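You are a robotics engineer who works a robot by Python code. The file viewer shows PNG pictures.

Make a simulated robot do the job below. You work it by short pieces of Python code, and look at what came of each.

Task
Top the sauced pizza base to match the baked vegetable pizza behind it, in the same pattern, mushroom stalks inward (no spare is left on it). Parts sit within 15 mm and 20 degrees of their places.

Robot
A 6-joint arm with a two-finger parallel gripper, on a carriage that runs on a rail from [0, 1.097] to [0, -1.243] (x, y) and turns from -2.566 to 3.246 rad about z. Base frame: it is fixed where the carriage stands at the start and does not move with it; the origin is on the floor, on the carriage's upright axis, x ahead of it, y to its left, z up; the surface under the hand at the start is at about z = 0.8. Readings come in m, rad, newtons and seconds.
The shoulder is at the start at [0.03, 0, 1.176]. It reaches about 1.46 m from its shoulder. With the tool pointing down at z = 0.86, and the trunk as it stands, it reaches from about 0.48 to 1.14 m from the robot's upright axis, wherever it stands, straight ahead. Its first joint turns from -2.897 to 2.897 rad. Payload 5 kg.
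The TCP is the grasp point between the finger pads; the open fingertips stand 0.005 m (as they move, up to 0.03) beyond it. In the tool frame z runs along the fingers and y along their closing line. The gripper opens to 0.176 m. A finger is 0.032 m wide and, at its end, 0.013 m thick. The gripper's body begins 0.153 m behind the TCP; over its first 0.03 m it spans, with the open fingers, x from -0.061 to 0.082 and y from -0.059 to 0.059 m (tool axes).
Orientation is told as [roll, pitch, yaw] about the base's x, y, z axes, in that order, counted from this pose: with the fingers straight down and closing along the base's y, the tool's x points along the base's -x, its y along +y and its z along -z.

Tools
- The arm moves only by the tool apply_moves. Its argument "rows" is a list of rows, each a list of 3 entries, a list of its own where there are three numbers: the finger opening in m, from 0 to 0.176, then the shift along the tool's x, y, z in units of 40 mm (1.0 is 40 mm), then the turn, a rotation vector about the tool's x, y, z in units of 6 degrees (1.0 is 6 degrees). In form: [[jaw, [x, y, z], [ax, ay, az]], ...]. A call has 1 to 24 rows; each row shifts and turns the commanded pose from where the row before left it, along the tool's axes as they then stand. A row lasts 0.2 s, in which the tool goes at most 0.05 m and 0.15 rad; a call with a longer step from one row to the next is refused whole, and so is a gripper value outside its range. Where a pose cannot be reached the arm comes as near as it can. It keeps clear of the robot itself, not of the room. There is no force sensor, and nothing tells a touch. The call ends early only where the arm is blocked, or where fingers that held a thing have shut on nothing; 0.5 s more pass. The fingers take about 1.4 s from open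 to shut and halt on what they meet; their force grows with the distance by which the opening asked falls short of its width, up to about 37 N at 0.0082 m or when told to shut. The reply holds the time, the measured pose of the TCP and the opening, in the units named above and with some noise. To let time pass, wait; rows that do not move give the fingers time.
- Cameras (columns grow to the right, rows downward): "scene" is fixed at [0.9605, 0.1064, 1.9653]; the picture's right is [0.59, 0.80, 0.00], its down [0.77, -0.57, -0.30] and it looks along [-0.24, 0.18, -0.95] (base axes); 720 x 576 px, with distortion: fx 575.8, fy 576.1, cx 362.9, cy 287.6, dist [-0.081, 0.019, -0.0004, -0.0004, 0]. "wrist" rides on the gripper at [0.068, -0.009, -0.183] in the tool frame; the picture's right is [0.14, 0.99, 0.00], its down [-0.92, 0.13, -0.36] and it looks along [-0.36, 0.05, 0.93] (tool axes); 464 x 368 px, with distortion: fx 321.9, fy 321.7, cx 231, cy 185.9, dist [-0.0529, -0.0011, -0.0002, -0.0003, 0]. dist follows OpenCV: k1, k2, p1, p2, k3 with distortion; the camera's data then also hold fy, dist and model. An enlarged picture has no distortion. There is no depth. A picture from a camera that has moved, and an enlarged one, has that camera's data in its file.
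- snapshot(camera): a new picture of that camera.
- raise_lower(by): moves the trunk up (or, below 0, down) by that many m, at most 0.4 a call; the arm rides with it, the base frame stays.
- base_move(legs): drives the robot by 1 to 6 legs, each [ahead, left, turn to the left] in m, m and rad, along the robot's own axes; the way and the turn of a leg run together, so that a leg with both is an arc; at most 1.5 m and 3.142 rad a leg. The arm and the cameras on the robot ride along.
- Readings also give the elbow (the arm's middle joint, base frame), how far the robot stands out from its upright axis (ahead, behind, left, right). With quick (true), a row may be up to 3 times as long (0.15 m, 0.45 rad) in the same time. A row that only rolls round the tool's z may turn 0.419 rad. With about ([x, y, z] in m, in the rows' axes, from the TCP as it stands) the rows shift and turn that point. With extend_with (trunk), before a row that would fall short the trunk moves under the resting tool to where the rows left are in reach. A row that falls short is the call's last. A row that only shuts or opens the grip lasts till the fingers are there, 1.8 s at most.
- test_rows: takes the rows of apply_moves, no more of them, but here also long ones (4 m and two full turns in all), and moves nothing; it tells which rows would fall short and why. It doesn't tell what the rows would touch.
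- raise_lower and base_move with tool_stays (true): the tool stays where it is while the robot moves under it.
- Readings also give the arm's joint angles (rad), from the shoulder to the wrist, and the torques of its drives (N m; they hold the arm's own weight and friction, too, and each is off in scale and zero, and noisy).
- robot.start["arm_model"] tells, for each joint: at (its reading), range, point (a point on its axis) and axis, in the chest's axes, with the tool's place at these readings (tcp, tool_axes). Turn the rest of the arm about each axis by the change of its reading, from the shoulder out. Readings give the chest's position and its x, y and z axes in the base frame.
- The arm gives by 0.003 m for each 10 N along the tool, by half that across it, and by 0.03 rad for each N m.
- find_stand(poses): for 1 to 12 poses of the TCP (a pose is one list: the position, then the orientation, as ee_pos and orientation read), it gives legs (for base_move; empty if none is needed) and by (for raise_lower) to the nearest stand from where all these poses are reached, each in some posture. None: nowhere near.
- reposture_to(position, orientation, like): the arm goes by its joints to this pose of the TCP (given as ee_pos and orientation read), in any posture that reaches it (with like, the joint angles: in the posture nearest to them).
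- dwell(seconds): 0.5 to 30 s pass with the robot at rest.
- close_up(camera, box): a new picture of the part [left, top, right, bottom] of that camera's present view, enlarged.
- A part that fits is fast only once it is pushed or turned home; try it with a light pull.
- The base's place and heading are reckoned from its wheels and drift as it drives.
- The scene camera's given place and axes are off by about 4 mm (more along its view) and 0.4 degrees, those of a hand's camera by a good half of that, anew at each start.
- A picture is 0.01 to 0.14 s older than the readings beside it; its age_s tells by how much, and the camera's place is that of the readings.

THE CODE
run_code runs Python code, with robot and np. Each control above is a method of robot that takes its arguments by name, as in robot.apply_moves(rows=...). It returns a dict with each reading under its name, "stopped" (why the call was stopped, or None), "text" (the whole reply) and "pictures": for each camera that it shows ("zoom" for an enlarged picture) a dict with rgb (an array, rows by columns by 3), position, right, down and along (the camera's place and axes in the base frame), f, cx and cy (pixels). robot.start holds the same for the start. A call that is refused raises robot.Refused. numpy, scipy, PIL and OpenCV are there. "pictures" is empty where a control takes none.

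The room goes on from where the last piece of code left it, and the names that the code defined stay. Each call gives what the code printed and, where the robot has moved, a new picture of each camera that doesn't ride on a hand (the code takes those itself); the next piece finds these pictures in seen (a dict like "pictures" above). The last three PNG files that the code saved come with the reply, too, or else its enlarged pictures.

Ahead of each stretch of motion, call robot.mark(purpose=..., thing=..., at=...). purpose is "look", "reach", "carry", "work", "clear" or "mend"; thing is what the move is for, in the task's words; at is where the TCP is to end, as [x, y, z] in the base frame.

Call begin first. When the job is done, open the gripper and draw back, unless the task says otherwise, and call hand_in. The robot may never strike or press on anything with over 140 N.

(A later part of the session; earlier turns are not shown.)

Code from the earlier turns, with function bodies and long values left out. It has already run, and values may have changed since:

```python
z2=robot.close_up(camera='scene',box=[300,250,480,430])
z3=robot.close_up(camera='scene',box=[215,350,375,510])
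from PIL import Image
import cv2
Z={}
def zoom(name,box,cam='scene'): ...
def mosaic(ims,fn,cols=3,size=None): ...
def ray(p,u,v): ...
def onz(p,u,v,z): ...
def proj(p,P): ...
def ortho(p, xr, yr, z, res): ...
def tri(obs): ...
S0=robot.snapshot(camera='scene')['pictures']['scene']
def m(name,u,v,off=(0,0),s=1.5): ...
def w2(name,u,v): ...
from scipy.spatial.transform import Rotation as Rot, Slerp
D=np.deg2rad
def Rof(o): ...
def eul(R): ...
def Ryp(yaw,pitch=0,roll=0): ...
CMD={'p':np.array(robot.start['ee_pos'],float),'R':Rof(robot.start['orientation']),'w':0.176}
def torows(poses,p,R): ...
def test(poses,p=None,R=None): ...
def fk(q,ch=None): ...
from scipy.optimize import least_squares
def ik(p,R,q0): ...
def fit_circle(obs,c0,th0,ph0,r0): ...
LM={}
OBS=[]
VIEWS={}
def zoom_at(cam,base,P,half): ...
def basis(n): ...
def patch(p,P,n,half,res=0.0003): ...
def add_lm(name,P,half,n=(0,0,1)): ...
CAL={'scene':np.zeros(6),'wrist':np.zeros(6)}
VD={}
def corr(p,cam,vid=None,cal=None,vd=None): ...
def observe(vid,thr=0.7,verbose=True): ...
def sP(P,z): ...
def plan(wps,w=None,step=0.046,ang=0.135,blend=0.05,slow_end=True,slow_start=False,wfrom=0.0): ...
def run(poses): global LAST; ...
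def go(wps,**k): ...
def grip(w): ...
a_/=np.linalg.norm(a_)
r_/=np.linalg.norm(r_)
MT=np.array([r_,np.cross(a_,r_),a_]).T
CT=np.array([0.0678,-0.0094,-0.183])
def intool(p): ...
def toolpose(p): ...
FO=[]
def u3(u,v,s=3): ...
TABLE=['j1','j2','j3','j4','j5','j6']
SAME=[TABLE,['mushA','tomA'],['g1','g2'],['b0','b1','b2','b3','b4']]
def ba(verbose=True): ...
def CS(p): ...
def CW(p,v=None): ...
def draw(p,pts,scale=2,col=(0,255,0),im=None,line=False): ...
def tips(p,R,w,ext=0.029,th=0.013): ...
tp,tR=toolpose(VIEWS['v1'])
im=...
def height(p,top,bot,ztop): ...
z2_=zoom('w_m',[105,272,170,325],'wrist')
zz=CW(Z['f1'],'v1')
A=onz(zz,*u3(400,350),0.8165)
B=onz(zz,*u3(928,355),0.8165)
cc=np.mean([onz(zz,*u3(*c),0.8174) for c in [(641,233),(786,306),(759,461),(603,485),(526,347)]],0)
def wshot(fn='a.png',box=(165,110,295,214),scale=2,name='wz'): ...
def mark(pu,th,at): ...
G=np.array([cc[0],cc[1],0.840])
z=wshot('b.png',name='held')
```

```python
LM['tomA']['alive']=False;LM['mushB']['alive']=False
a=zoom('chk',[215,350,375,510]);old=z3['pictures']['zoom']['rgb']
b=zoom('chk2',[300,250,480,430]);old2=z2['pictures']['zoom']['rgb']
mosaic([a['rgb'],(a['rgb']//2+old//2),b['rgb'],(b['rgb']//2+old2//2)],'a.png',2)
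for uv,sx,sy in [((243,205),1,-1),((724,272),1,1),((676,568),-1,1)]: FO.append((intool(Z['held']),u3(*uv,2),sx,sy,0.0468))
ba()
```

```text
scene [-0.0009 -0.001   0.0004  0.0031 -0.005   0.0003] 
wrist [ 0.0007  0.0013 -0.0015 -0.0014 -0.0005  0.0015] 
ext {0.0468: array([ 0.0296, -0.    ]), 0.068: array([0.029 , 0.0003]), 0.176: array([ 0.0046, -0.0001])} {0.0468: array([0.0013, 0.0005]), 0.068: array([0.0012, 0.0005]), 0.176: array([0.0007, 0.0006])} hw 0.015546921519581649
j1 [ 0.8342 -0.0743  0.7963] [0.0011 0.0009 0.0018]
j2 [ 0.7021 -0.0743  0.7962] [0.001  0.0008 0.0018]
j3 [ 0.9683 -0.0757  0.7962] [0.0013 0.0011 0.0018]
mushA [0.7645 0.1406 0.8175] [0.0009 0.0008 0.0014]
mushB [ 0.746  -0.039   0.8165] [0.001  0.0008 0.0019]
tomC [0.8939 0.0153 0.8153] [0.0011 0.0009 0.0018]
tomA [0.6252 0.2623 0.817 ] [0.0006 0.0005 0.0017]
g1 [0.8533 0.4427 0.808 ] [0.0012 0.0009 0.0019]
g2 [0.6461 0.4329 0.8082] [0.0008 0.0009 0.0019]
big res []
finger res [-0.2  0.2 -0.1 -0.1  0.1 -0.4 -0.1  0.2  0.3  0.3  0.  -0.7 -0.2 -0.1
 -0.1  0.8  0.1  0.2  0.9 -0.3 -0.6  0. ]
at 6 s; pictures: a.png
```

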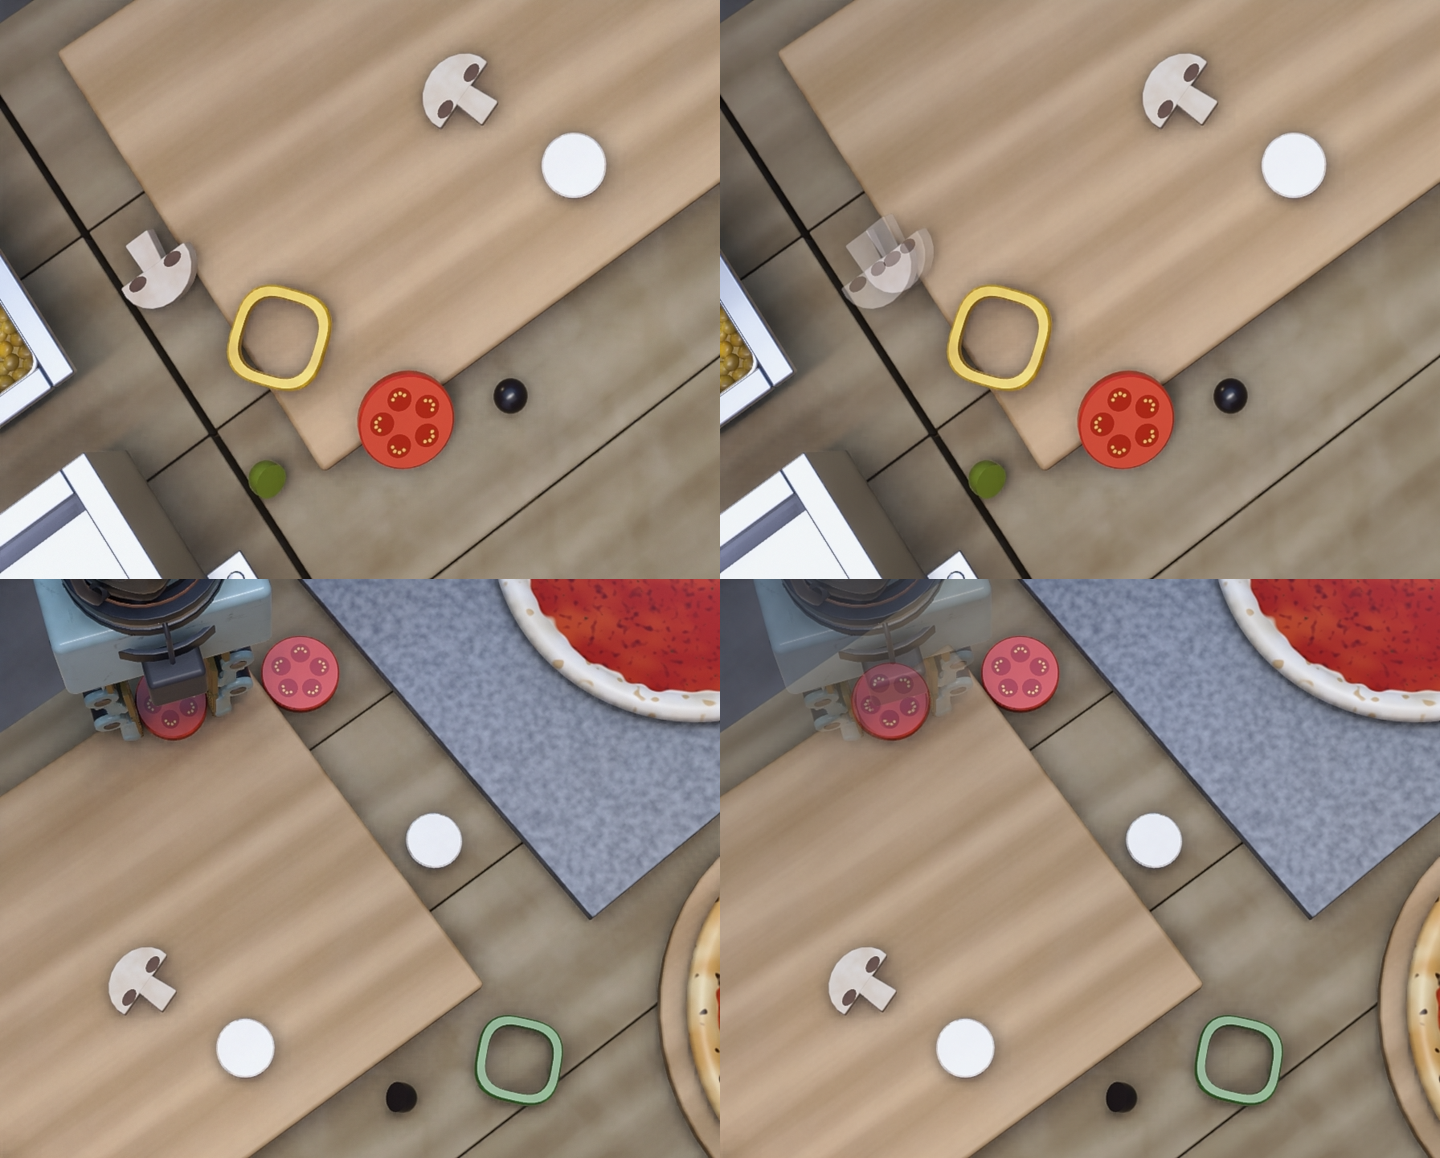

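```python
def re_z(P,z,p=S0):
    u,v=proj(p,np.array(P,float));return onz(CS(p),u,v,z)
BC=re_z([0.90-507*0.00031,0.77-501.5*0.00031,0.805],0.817);print('base centre',BC)
seenl={o[0] for o in OBS if o[1]!='scene'}
for n,L in LM.items():
    if n not in seenl: L['P']=re_z(L['P0'],0.7963 if n[0]=='j' else 0.805 if n=='tomB' else 0.817)
RAD=0.0705
def slot(a,r=None): r=RAD if r is None else r; return np.array([BC[0]+r*np.cos(D(a)),BC[1]+r*np.sin(D(a))])
T=slot(120);p=CMD['p']
mark('carry','tomato slice',[*T,0.85])
go([([p[0],p[1],0.90],Ryp(-20)),([T[0]-0.01,T[1]-0.05,0.905],Ryp(-43)),([*T,0.875],Ryp(-45))],slow_start=True)
W=observe('v3',0.6)
Image.fromarray(cv2.resize(W['rgb'],None,fx=2,fy=2,interpolation=cv2.INTER_CUBIC)).save('a.png')
z=wshot('b.png');print(toolpose(z)[0])
```

```text
base centre [0.7369 0.6066 0.817 ]
13 rows; t 8.6 pos [0.7011, 0.6669, 0.8743] err mm [-0.5 -0.8 -0.7] ang [-0.0042 -0.0014  0.0054] w 0.0464 q [-0.784, 0.995, 0.0, 1.314, -0.005, 0.834, 1.567] tau [2.87, -77.92, -7.18, -14.7, -0.21, 0.81, 0.01] chest [-0.0005, 0.0001, 1.1758]  
v3 [('j4', 0.94, [-0.0, 0.2]), ('j5', 0.98, [0.3, 0.2]), ('b1', 0.94, [-1.6, 1.7])]
[0.7017 0.6678 0.875 ]
at 9 s; pictures: scene, a.png, b.png
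```

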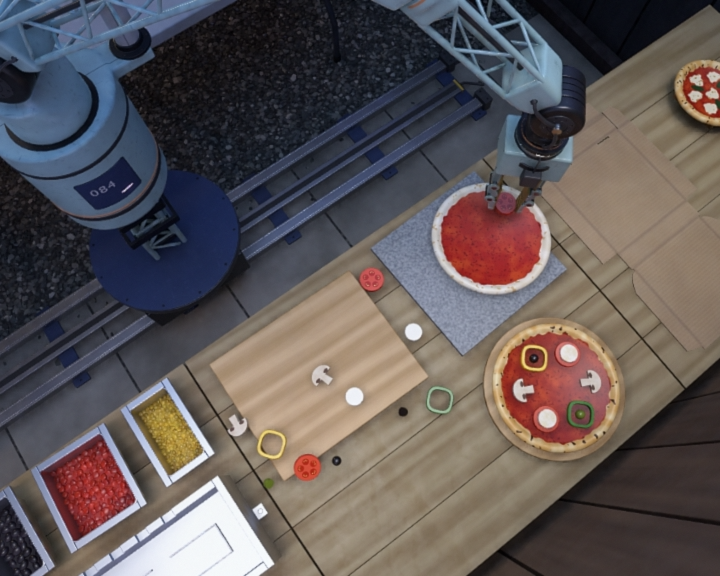

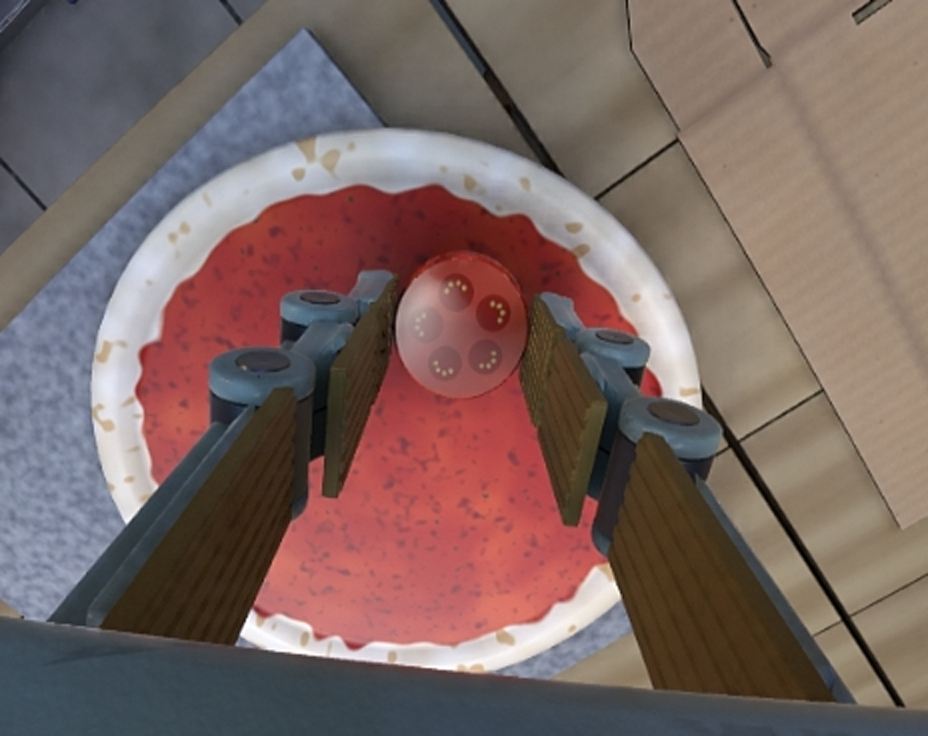

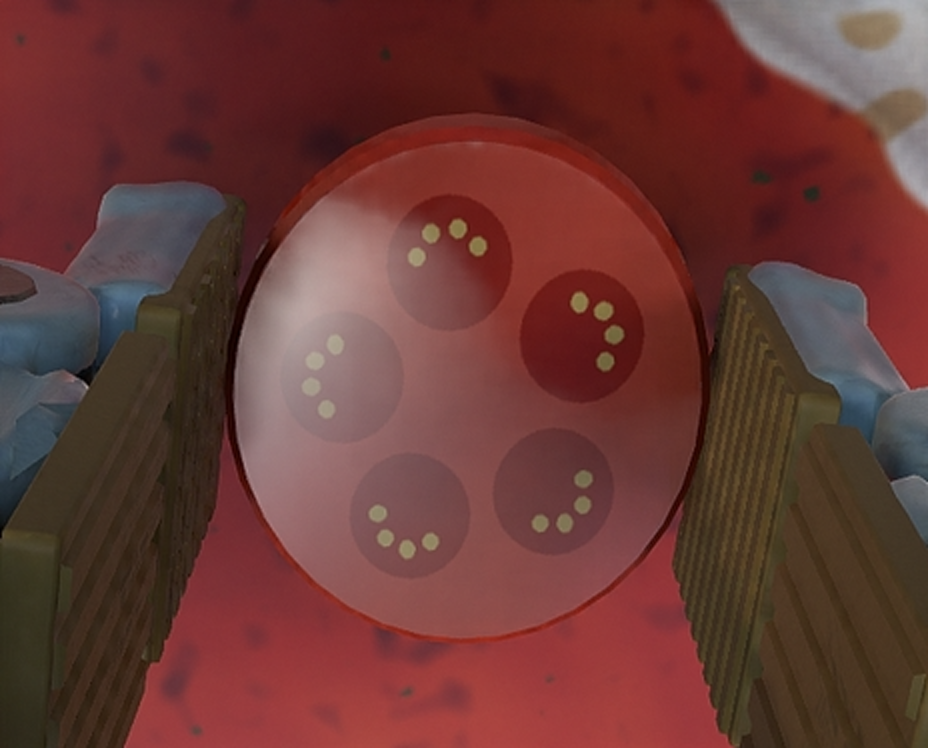

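```python
def add_lm2(name,P,half,z,n=(0,0,1)):
    P=np.array(P,float);zc=CS(z)
    LM[name]=dict(P=P.copy(),P0=P.copy(),n=n,half=half,ref=z,T=patch(zc,P,n,half),alive=True)
    OBS.append((name,'scene',{k:v for k,v in z.items() if k!='rgb'},proj(zc,P)))
for k,(a,r) in {'b5':(300,0.03),'b6':(180,0.092),'b7':(300,0.08),'b8':(30,0.045),'b9':(210,0.09),'b10':(150,0.095),'b11':(270,0.09)}.items():
    add_lm2(k,[*slot(a,r),0.819],0.013,Z['base']);SAME[3].append(k)
OBS[:]=[o for o in OBS if o[1]!='v3'];W=observe('v3',0.6);ba()
o=ortho(CW(W,'v3'),(BC[0]-0.15,BC[0]+0.15),(BC[1]-0.15,BC[1]+0.15),0.818,0.0004)
o2=ortho(CS(Z['base']),(BC[0]-0.15,BC[0]+0.15),(BC[1]-0.15,BC[1]+0.15),0.818,0.0004)
for im in(o,o2): cv2.circle(im,(375,375),325,(0,255,0),1,cv2.LINE_AA)
mosaic([o,o2],'a.png',2)
```

```text
v3 [('j4', 0.94, [-0.0, 0.2]), ('j5', 0.98, [0.3, 0.2]), ('b1', 0.94, [-1.6, 1.7]), ('b6', 0.65, [-0.8, 3.3]), ('b7', 0.97, [-2.8, 4.3]), ('b8', 0.92, [-2.8, 3.2])]
scene [-0.0015 -0.0012  0.0003  0.0029 -0.0045  0.0001] 
wrist [ 0.0008  0.0013 -0.0015 -0.0015 -0.0009  0.0015] 
ext {0.0468: array([ 0.0296, -0.    ]), 0.068: array([0.029 , 0.0003]), 0.176: array([ 0.0046, -0.0001])} {0.0468: array([0.0013, 0.0005]), 0.068: array([0.0012, 0.0005]), 0.176: array([0.0007, 0.0006])} hw 0.015546480515445124
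j1 [ 0.8343 -0.0744  0.7963] [0.0009 0.0008 0.0014]
j2 [ 0.7022 -0.0744  0.7962] [0.0009 0.0008 0.0014]
j3 [ 0.9684 -0.0757  0.7963] [0.0011 0.0008 0.0014]
j4 [0.8353 0.7263 0.7962] [0.0008 0.0007 0.0014]
j5 [0.968  0.7252 0.7963] [0.0009 0.0008 0.0014]
mushA [0.7645 0.1406 0.8174] [0.0007 0.0007 0.0013]
mushB [ 0.7461 -0.039   0.8165] [0.0009 0.0007 0.0017]
tomC [0.894  0.0152 0.8153] [0.0009 0.0007 0.0016]
tomA [0.6252 0.2622 0.8169] [0.0005 0.0005 0.0015]
b1 [0.8081 0.6074 0.815 ] [0.0007 0.0006 0.0013]
g1 [0.8533 0.4427 0.8079] [0.0007 0.0007 0.0016]
g2 [0.6461 0.4329 0.8081] [0.0006 0.0007 0.0016]
b6 [0.6439 0.6083 0.8151] [0.0007 0.0006 0.0013]
b7 [0.7762 0.5389 0.815 ] [0.0007 0.0006 0.0013]
b8 [0.7752 0.631  0.8149] [0.0007 0.0006 0.0013]
big res []
finger res [-0.2  0.2 -0.1 -0.2  0.1 -0.4 -0.1  0.2  0.3  0.3  0.  -0.7 -0.2 -0.1
 -0.1  0.9  0.1  0.2  0.9 -0.3 -0.6  0. ]
at 9 s; pictures: a.png
```

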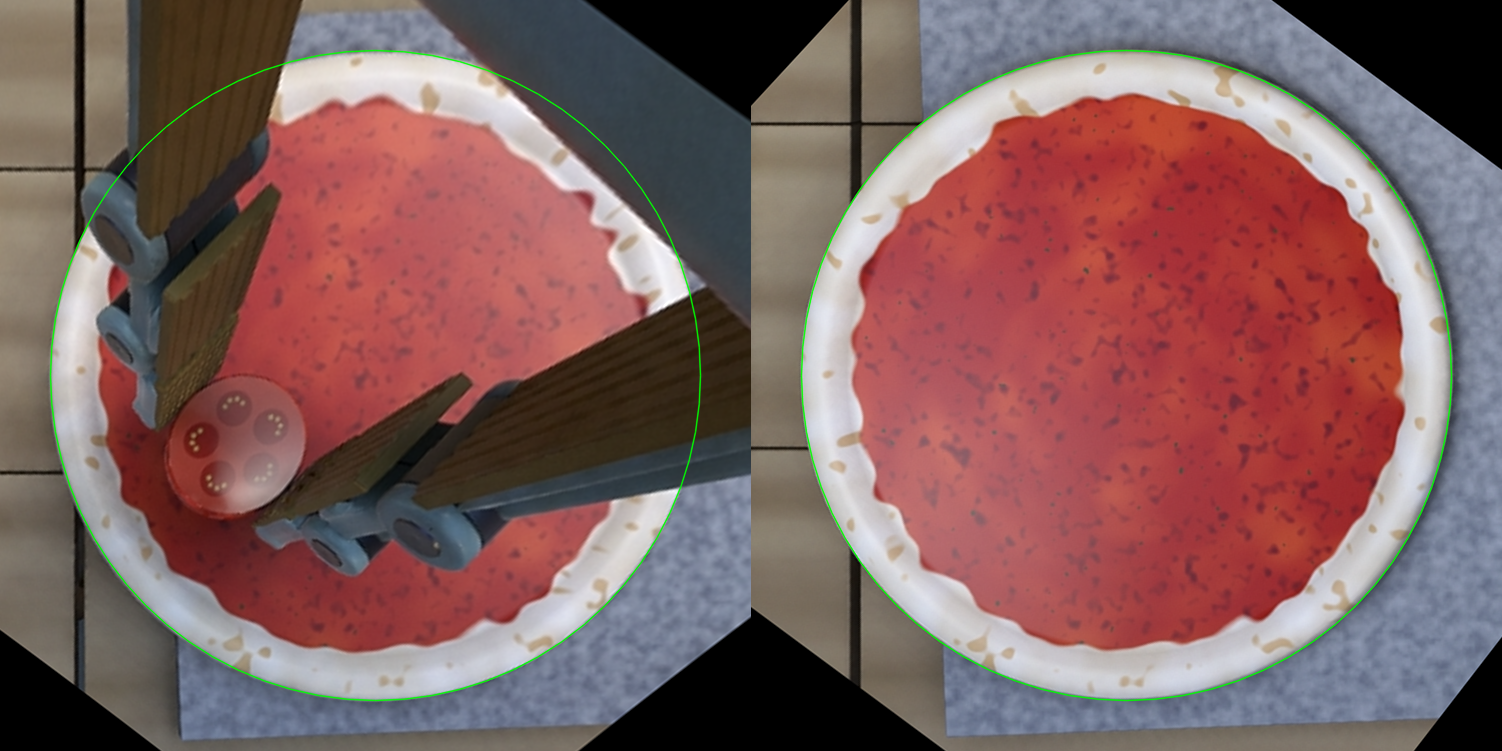

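```python
RAD=0.070;BC=np.array([0.7368,0.6066,0.815]);ZT,ZB,ZS=0.7962,0.8082,0.815
T=slot(120);mark('carry','tomato slice',[*T,0.8483])
go([([*T,0.8483],Ryp(-45))])
z=wshot(None);print(toolpose(z)[0]);i1=z['rgb']
mark('clear','tomato slice',[*T,0.89])
grip(0.062)
i2=wshot(None)['rgb']
tB=np.mean([onz(CS(Z['tomB']),*m('tomB',*c,off=(480,0))[1:],0.805) for c in [(725,137),(783,177),(760,241),(688,240),(667,176)]],0);print(tB)
mark('reach','second tomato slice',[tB[0],tB[1],0.828])
go([([*T,0.90],Ryp(-45)),([tB[0]+0.005,tB[1]+0.03,0.90],Ryp(-88)),([tB[0],tB[1],0.86],Ryp(-90))],slow_start=True,w=0.066,wfrom=1.0)
W=observe('v4',0.6)
z=CW(wshot(None));print(toolpose(Z['wz'])[0]);im=None
for Q in tips(np.array([tB[0],tB[1],0.828]),Ryp(-90),0.066): im=draw(z,Q,2,im=im,line=True)
im=draw(z,[tB],2,im=im);Image.fromarray(im).save('b.png');mosaic([i1,i2],'a.png',2)
```

```text
2 rows; t 9.5 pos [0.7036, 0.6662, 0.8492] err mm [ 1.8 -1.   0.9] ang [-0.0021 -0.0035  0.0064] w 0.0464 q [-0.782, 1.021, 0.0, 1.323, -0.003, 0.798, 1.562] tau [3.76, -79.07, -7.47, -14.68, -0.15, 0.13, -0.23] chest [-0.0005, 0.0001, 1.1758]  
[0.7023 0.6655 0.8483]
1 rows; t 10.0 pos [0.7036, 0.6663, 0.8494] err mm [ 1.8 -0.9  1.1] ang [ 0.0007 -0.0035 -0.0036] w 0.062 q [-0.782, 1.019, 0.0, 1.323, -0.003, 0.796, 1.571] tau [3.49, -79.57, -7.34, -17.96, -0.19, 0.39, -0.2] chest [-0.0004, 0.0002, 1.1757]  
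[0.6575 0.3441 0.805 ]
11 rows; t 12.7 pos [0.6585, 0.3421, 0.8599] err mm [ 1.  -2.  -0.1] ang [ 0.003  -0.004  -0.0002] w 0.0661 q [-0.499, 0.777, 0.0, 1.96, 0.003, 0.401, 2.065] tau [3.86, -62.58, -7.65, -9.56, -0.12, 0.17, -0.14] chest [-0.0006, 0.0002, 1.1757]  
v4 [('tomB', 0.95, [-0.2, -0.3]), ('g2', 0.96, [-0.4, 0.5])]
[0.658  0.3429 0.8619]
at 13 s; pictures: scene, b.png, a.png
```

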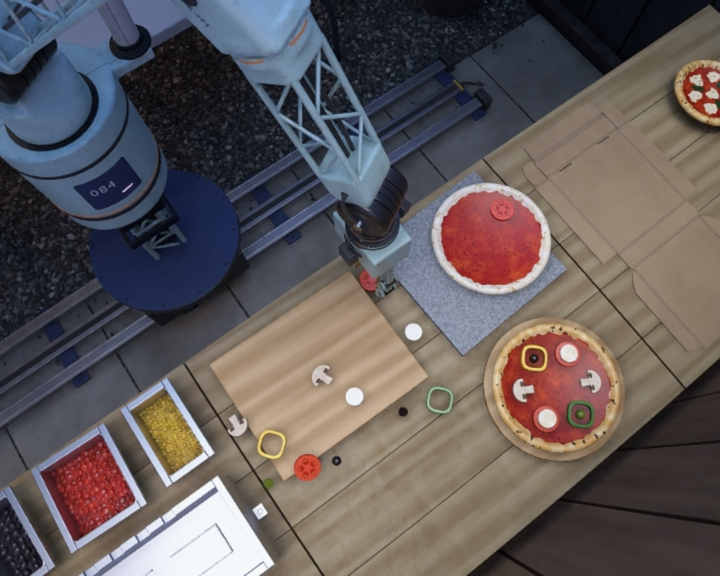

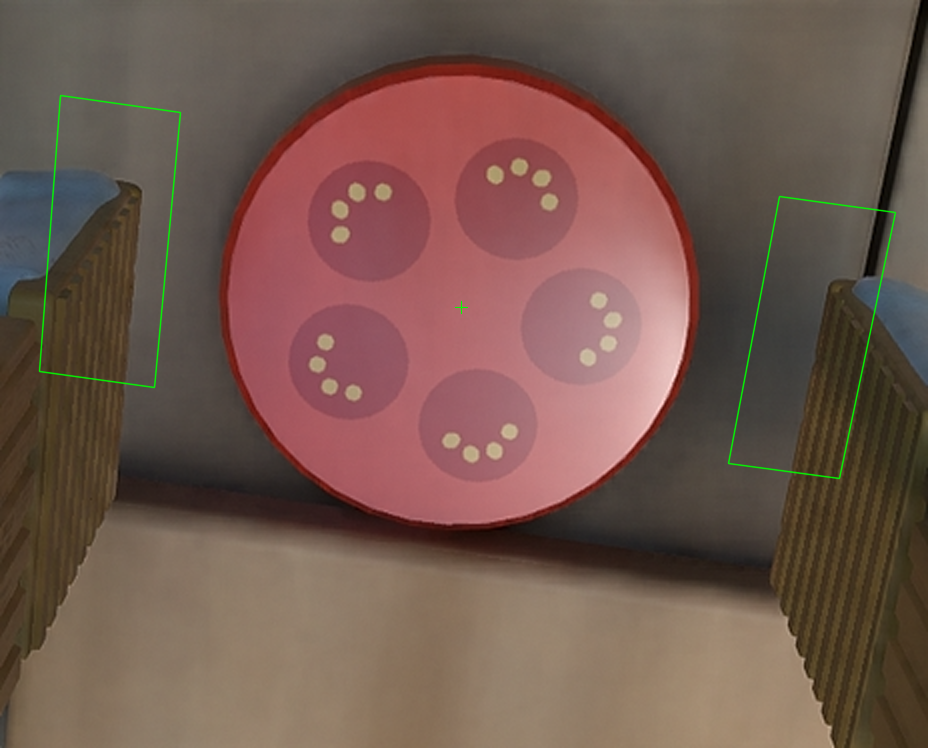

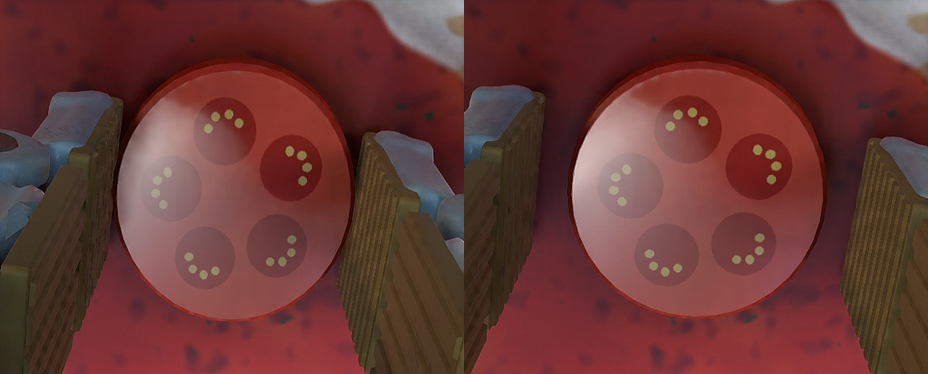

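```python
CMD['p']=CMD['p']+np.array([0.0007,-0.0007,0.0006])
G=np.array([tB[0],tB[1],0.8285]);mark('reach','second tomato slice',G)
go([(G,Ryp(-90))]);grip(0.048);LM['tomB']['alive']=False
i1=wshot(None)['rgb'];print(toolpose(Z['wz'])[0])
T=slot(300);zp=G[2]+ZS-ZT+0.0003
mark('carry','second tomato slice',[*T,zp])
go([([G[0],G[1],0.89],Ryp(-90)),([*T,0.895],Ryp(-70)),([*T,zp],Ryp(-70))],slow_start=True)
i2=wshot(None)['rgb'];print(toolpose(Z['wz'])[0])
mosaic([i1,i2],'a.png',2)
for k in('b7','b3','b10'):LM[k]['alive']=False
W=observe('v5',0.7);ba()
a=zoom('s_j1b',[235,455,285,495]);b=zoom('s_blk',[305,440,355,480]);c=zoom('s_mb',[212,405,262,445]);d=zoom('s_yel',[246,424,296,464]);mosaic([a['rgb'],b['rgb'],c['rgb'],d['rgb']],'b.png',2)
```

```text
2 rows; t 13.4 pos [0.6578, 0.3452, 0.829] err mm [0.3 1.1 0.5] ang [0.001  0.     0.0018] w 0.0661 q [-0.503, 0.822, 0.0, 1.953, -0.002, 0.367, 2.073] tau [4.83, -62.6, -6.6, -7.76, -0.25, 0.3, -0.08] chest [-0.0007, -0.0, 1.1758]  
1 rows; t 14.4 pos [0.6578, 0.3455, 0.8294] err mm [0.3 1.4 0.9] ang [0.001  0.     0.0018] w 0.0492 q [-0.503, 0.822, 0.0, 1.951, 0.0, 0.368, 2.072] tau [3.92, -60.77, -5.73, -6.68, -0.14, 0.16, -0.11] chest [-0.0006, 0.0001, 1.1758]  
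[0.657  0.3463 0.8295]
9 rows; t 16.7 pos [0.7699, 0.547, 0.8483] err mm [-1.9  1.   0.7] ang [0.0006 0.0013 0.0037] w 0.0477 q [-0.637, 0.988, 0.0, 1.403, 0.002, 0.75, 1.854] tau [3.09, -77.77, -6.99, -14.58, -0.24, 0.29, -0.16] chest [-0.0005, 0.0001, 1.1758]  
[0.7697 0.547  0.8505]
v5 [('b0', 0.97, [-1.6, 1.0]), ('b1', 0.95, [-0.4, 0.2]), ('g1', 0.98, [0.5, -2.4]), ('g2', 0.97, [-2.4, -2.7]), ('b5', 0.96, [-1.8, 2.1]), ('b8', 0.9, [-0.6, 0.5]), ('b9', 0.95, [-1.5, 2.0])]
scene [-0.0014 -0.0012  0.0002  0.0035 -0.0046 -0.0004] 
wrist [ 0.0001  0.0011 -0.0015 -0.0024  0.002   0.0019] 
ext {0.0468: array([ 0.0296, -0.    ]), 0.068: array([0.029 , 0.0003]), 0.176: array([ 0.0046, -0.0001])} {0.0468: array([0.0013, 0.0005]), 0.068: array([0.0012, 0.0005]), 0.176: array([0.0007, 0.0006])} hw 0.015546594765463525
j1 [ 0.8339 -0.0737  0.7974] [0.0008 0.0007 0.0013]
j2 [ 0.702  -0.0738  0.7973] [0.0008 0.0007 0.0014]
j3 [ 0.9679 -0.0749  0.7973] [0.0009 0.0007 0.0014]
j4 [0.8345 0.7264 0.7974] [0.0006 0.0007 0.0013]
j5 [0.9671 0.7253 0.7975] [0.0007 0.0007 0.0013]
mushA [0.7642 0.1411 0.8185] [0.0006 0.0006 0.0012]
mushB [ 0.7458 -0.0385  0.8175] [0.0008 0.0007 0.0016]
tomC [0.8936 0.0158 0.8164] [0.0008 0.0007 0.0015]
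tomA [0.625  0.2625 0.8183] [0.0005 0.0004 0.0014]
tomB [0.6573 0.3443 0.8071] [0.0005 0.0005 0.0017]
b0 [0.7359 0.6077 0.8159] [0.0005 0.0005 0.0013]
b1 [0.8074 0.6077 0.8159] [0.0005 0.0005 0.0012]
g1 [0.8528 0.4426 0.8101] [0.0005 0.0005 0.0013]
g2 [0.6458 0.4327 0.8102] [0.0004 0.0005 0.0012]
b5 [0.7505 0.5826 0.8159] [0.0005 0.0005 0.0013]
b6 [0.6435 0.6086 0.8159] [0.0005 0.0006 0.0013]
b7 [0.7756 0.5393 0.8158] [0.0005 0.0005 0.0012]
b8 [0.7746 0.6314 0.8158] [0.0005 0.0005 0.0012]
b9 [0.6572 0.5633 0.816 ] [0.0005 0.0005 0.0013]
big res []
finger res [-0.3  0.3 -0.2 -0.  -0.  -0.4 -0.2  0.   0.3  0.3 -0.  -0.7 -0.2 -0.1
 -0.1  0.8  0.1  0.2  0.9 -0.2 -0.6 -0. ]
at 17 s; pictures: scene, a.png, b.png
```

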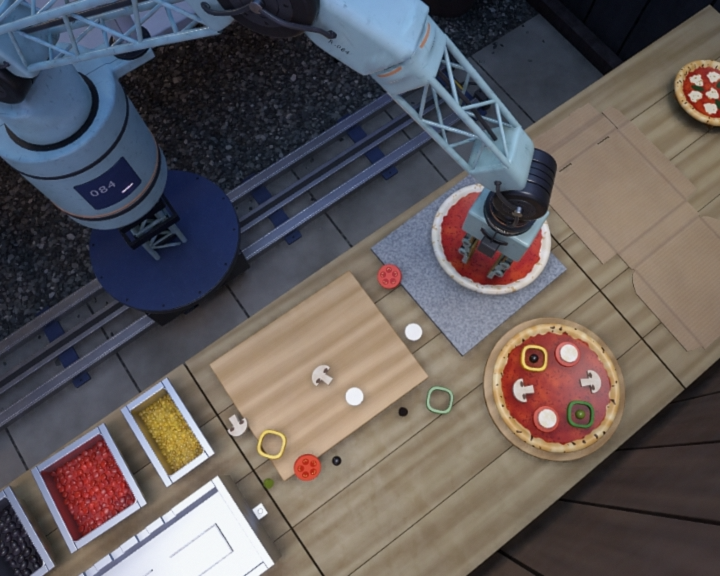

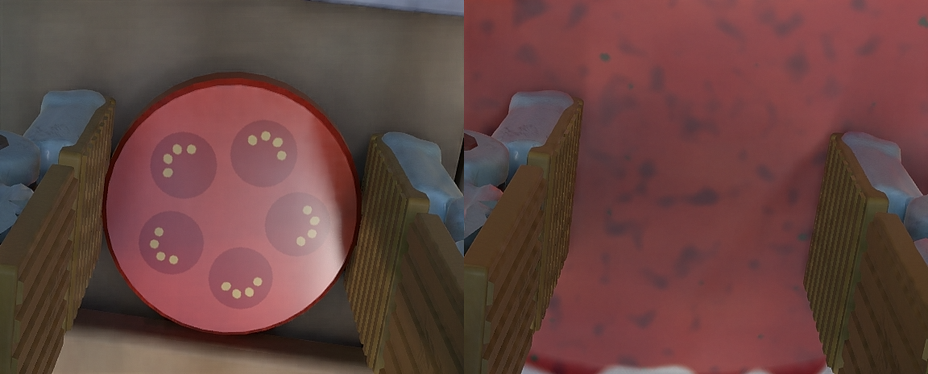

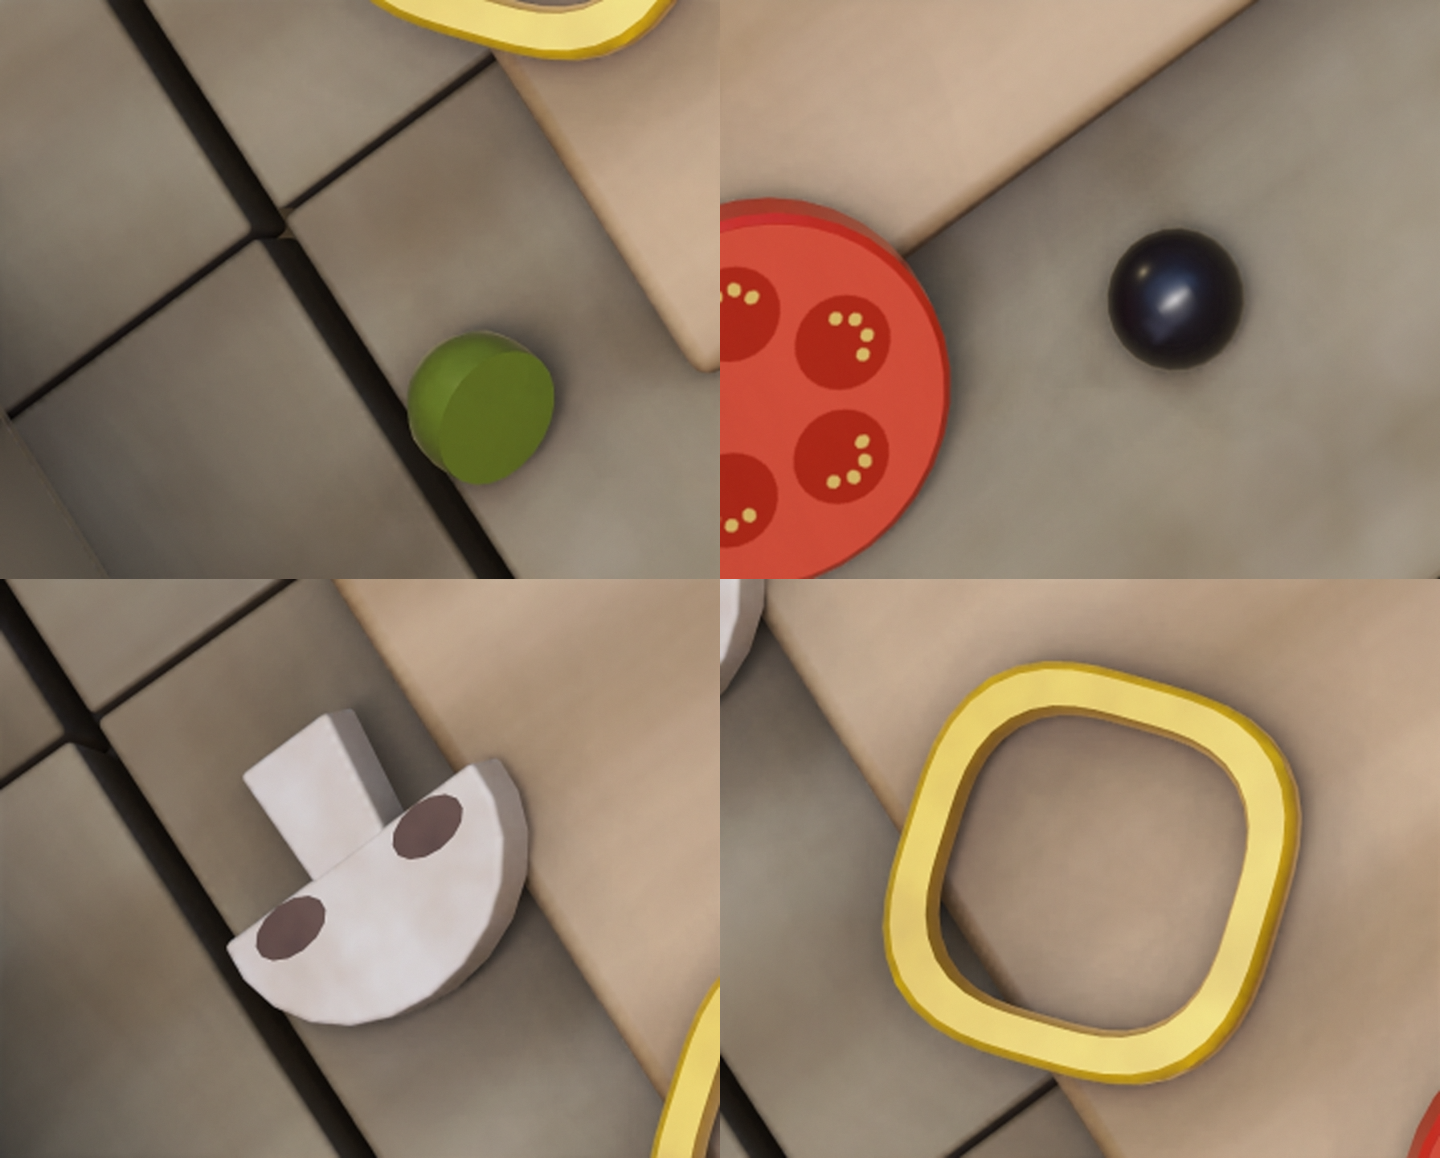

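```python
a=zoom('tomB2',[364,256,414,296]);Image.fromarray(cv2.resize(a['rgb'],None,fx=2,fy=2,interpolation=cv2.INTER_CUBIC)).save('a.png')
W=VIEWS['v5'];Image.fromarray(cv2.resize(W['rgb'],None,fx=2,fy=2,interpolation=cv2.INTER_CUBIC)).save('b.png')
P=onz(CS(S0),389,276,0.812);print(P,proj(W,P))
z=zoom_at('wrist',W,P,0.035)
if z: Z['w_tb']=z;Image.fromarray(cv2.resize(z['rgb'],None,fx=2,fy=2,interpolation=cv2.INTER_CUBIC)).save('c.png')
```

```text
[0.6749 0.377  0.812 ] [ 40.0396 280.8366]
at 17 s; pictures: a.png, b.png, c.png
```

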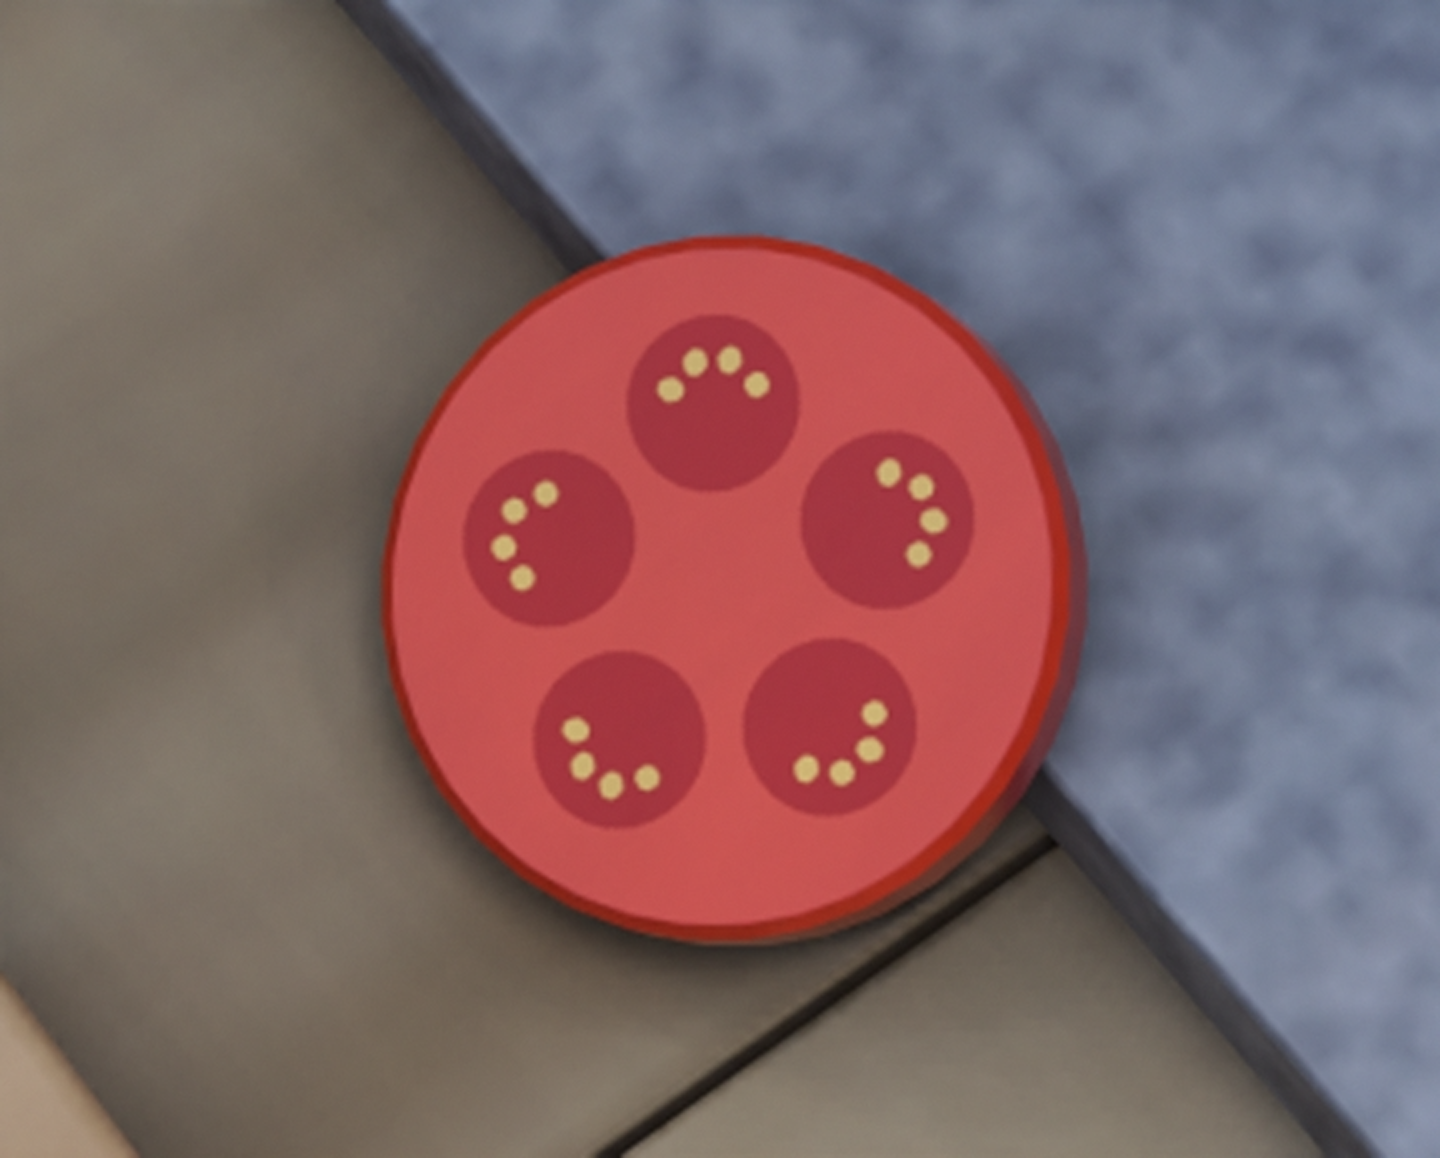

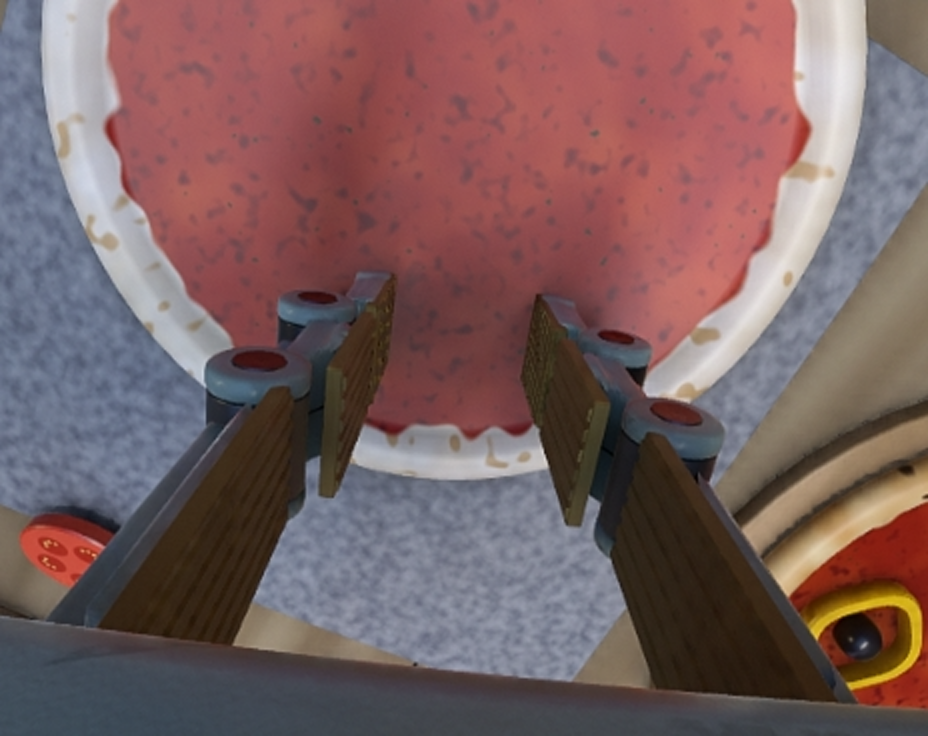

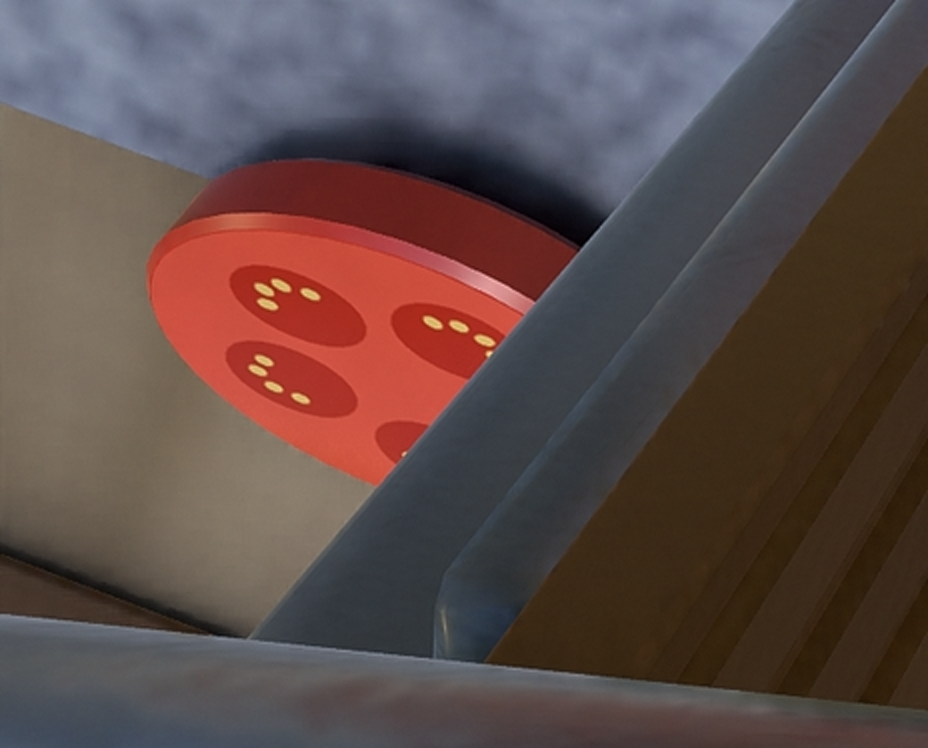

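```python
ch=[(713,403),(887,520),(830,727),(620,739),(549,538)]
zs=CS(Z['tomB2']);zw=CW(Z['w_tb'],'v5')
print(tri([(zs,*u3(*ch[0],2)),(zw,*u3(298,305,2))]),tri([(zs,*u3(*ch[4],2)),(zw,*u3(291,379,2))]),tri([(zs,*u3(*ch[1],2)),(zw,*u3(457,343,2))]))
rc=np.mean([np.linalg.norm(onz(CW(Z['f1'],'v1'),*u3(*c),0.8178)-cc) for c in [(641,233),(786,306),(759,461),(603,485),(526,347)]]);print('rc',rc)
def f(x):
    R=Rot.from_rotvec([x[3],x[4],0]).as_matrix();P=x[:3]+np.array([[rc*np.cos(x[5]-k*D(72)),rc*np.sin(x[5]-k*D(72)),0] for k in range(5)])@R.T
    return np.r_[((proj(zs,P)-[u3(*c,2) for c in ch])/zs['f']*1200).ravel(),((proj(zw,P[[0,4,1]])-[u3(298,305,2),u3(291,379,2),u3(457,343,2)])/zw['f']*300).ravel()]
s=least_squares(f,[0.675,0.377,0.815,0.3,0,D(145)],x_scale=[.001]*3+[.1]*3);print(s.x,np.rad2deg(s.x[3:]),np.abs(s.fun).max())
tB2=s.x[:3];nB=Rot.from_rotvec([s.x[3],s.x[4],0]).apply([0,0,1]);print(nB)
e1=onz(zs,*u3(388,0,2),0.809);e2=onz(zs,*u3(1400,1157,2),0.809);print(e1,e2,np.rad2deg(np.arctan2(*(e2-e1)[1::-1])),'edge below top face',(tB2-e1)@nB,(tB2-e2)@nB)
Rg=Ryp(-92,22);print(Rg[:,2])
G=tB2-nB*0.008+nB*0.0296;print(G)
p=CMD['p'];pl=plan([([p[0],p[1],0.90],Ryp(-70)),(G+nB*0.055,Rg),(G+nB*0.025,Rg)],w=0.066)
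print(robot.test_rows(rows=torows(pl,CMD['p'],CMD['R']))['text'])
```

```text
(array([0.6651, 0.3835, 0.8178]), [8.999679234369929e-05, 8.999679234360443e-05]) (array([0.665 , 0.3688, 0.8123]), [7.782754069358935e-05, 7.782754069335323e-05]) (array([0.6802, 0.3879, 0.8193]), [0.0001519582107933629, 0.00015195821079327527])
rc 0.013468329809166856
[0.6759 0.3761 0.8149 0.3645 0.0095 2.5048] [ 20.883    0.5457 143.5149] 0.19588155209936012
[ 0.0093 -0.3565  0.9343]
[0.6232 0.3853 0.809 ] [0.739  0.3908 0.809 ] 2.713633552250885 edge below top face 0.00932476979699569 0.01020262821104467
[ 0.0131  0.3744 -0.9272]
[0.6761 0.3684 0.8351]
every row is in reach
at 17 s; pictures: scene
```

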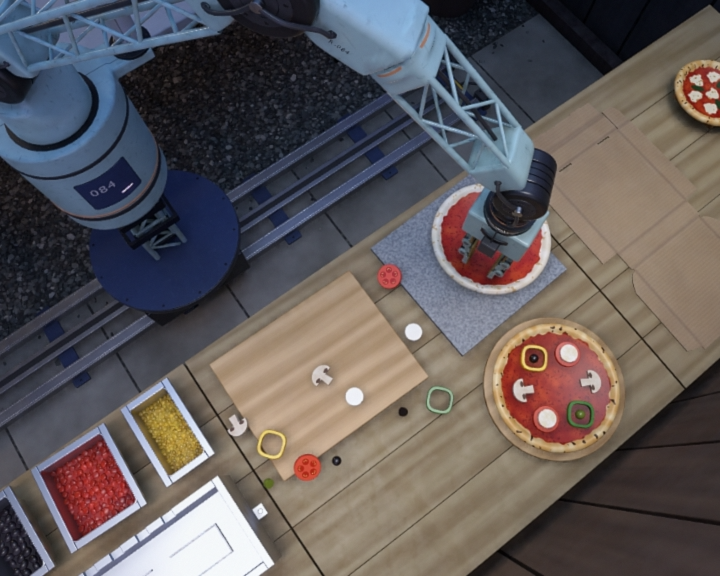

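```python
ZT,ZB,ZS=0.7970,0.8090,0.8157
Rg=Ryp(-88,21);G=tB2-nB*0.0083+nB*0.0296
pl=plan([([p[0],p[1],0.90],Ryp(-70)),(G+nB*0.06,Rg),(G,Rg)],w=0.066,slow_start=True,wfrom=0.5)
q=LAST['joint angles']
for a,b,_ in pl: q,e=ik(a,b,q)
print(q,e);t=robot.test_rows(rows=torows(pl,CMD['p'],CMD['R']))['text'];print(t);assert t.startswith('every')
mark('mend','second tomato slice',G)
run(pl);i1=wshot(None)['rgb'];print(toolpose(Z['wz'])[0])
grip(0.045);i2=wshot(None)['rgb'];mosaic([i1,i2],'a.png',2,(928,748))
```

```text
[-0.3654  0.8318  0.      1.9999  1.0967  0.3908  0.8589] 7.880081152540552e-09
every row is in reach
9 rows; t 18.7 pos [0.6756, 0.3678, 0.8363] err mm [-0.5 -0.7  1.5] ang [0.0044 0.0011 0.0023] w 0.0656 q [-0.363, 0.831, 0.0, 2.005, 1.114, 0.393, 0.84] tau [2.29, -60.85, -5.26, -7.72, -0.04, 0.69, 0.05] chest [-0.0007, -0.0001, 1.1758]  
[0.6737 0.3658 0.8351]
1 rows; t 19.8 pos [0.6754, 0.3678, 0.8368] err mm [-0.7 -0.7  2. ] ang [0.0044 0.0011 0.0023] w 0.0464 q [-0.363, 0.829, 0.0, 2.005, 1.11, 0.394, 0.843] tau [0.5, -60.16, -6.11, -6.41, 0.12, 1.03, -0.22] chest [-0.0006, -0.0, 1.1758]
at 20 s; pictures: scene, a.png
```

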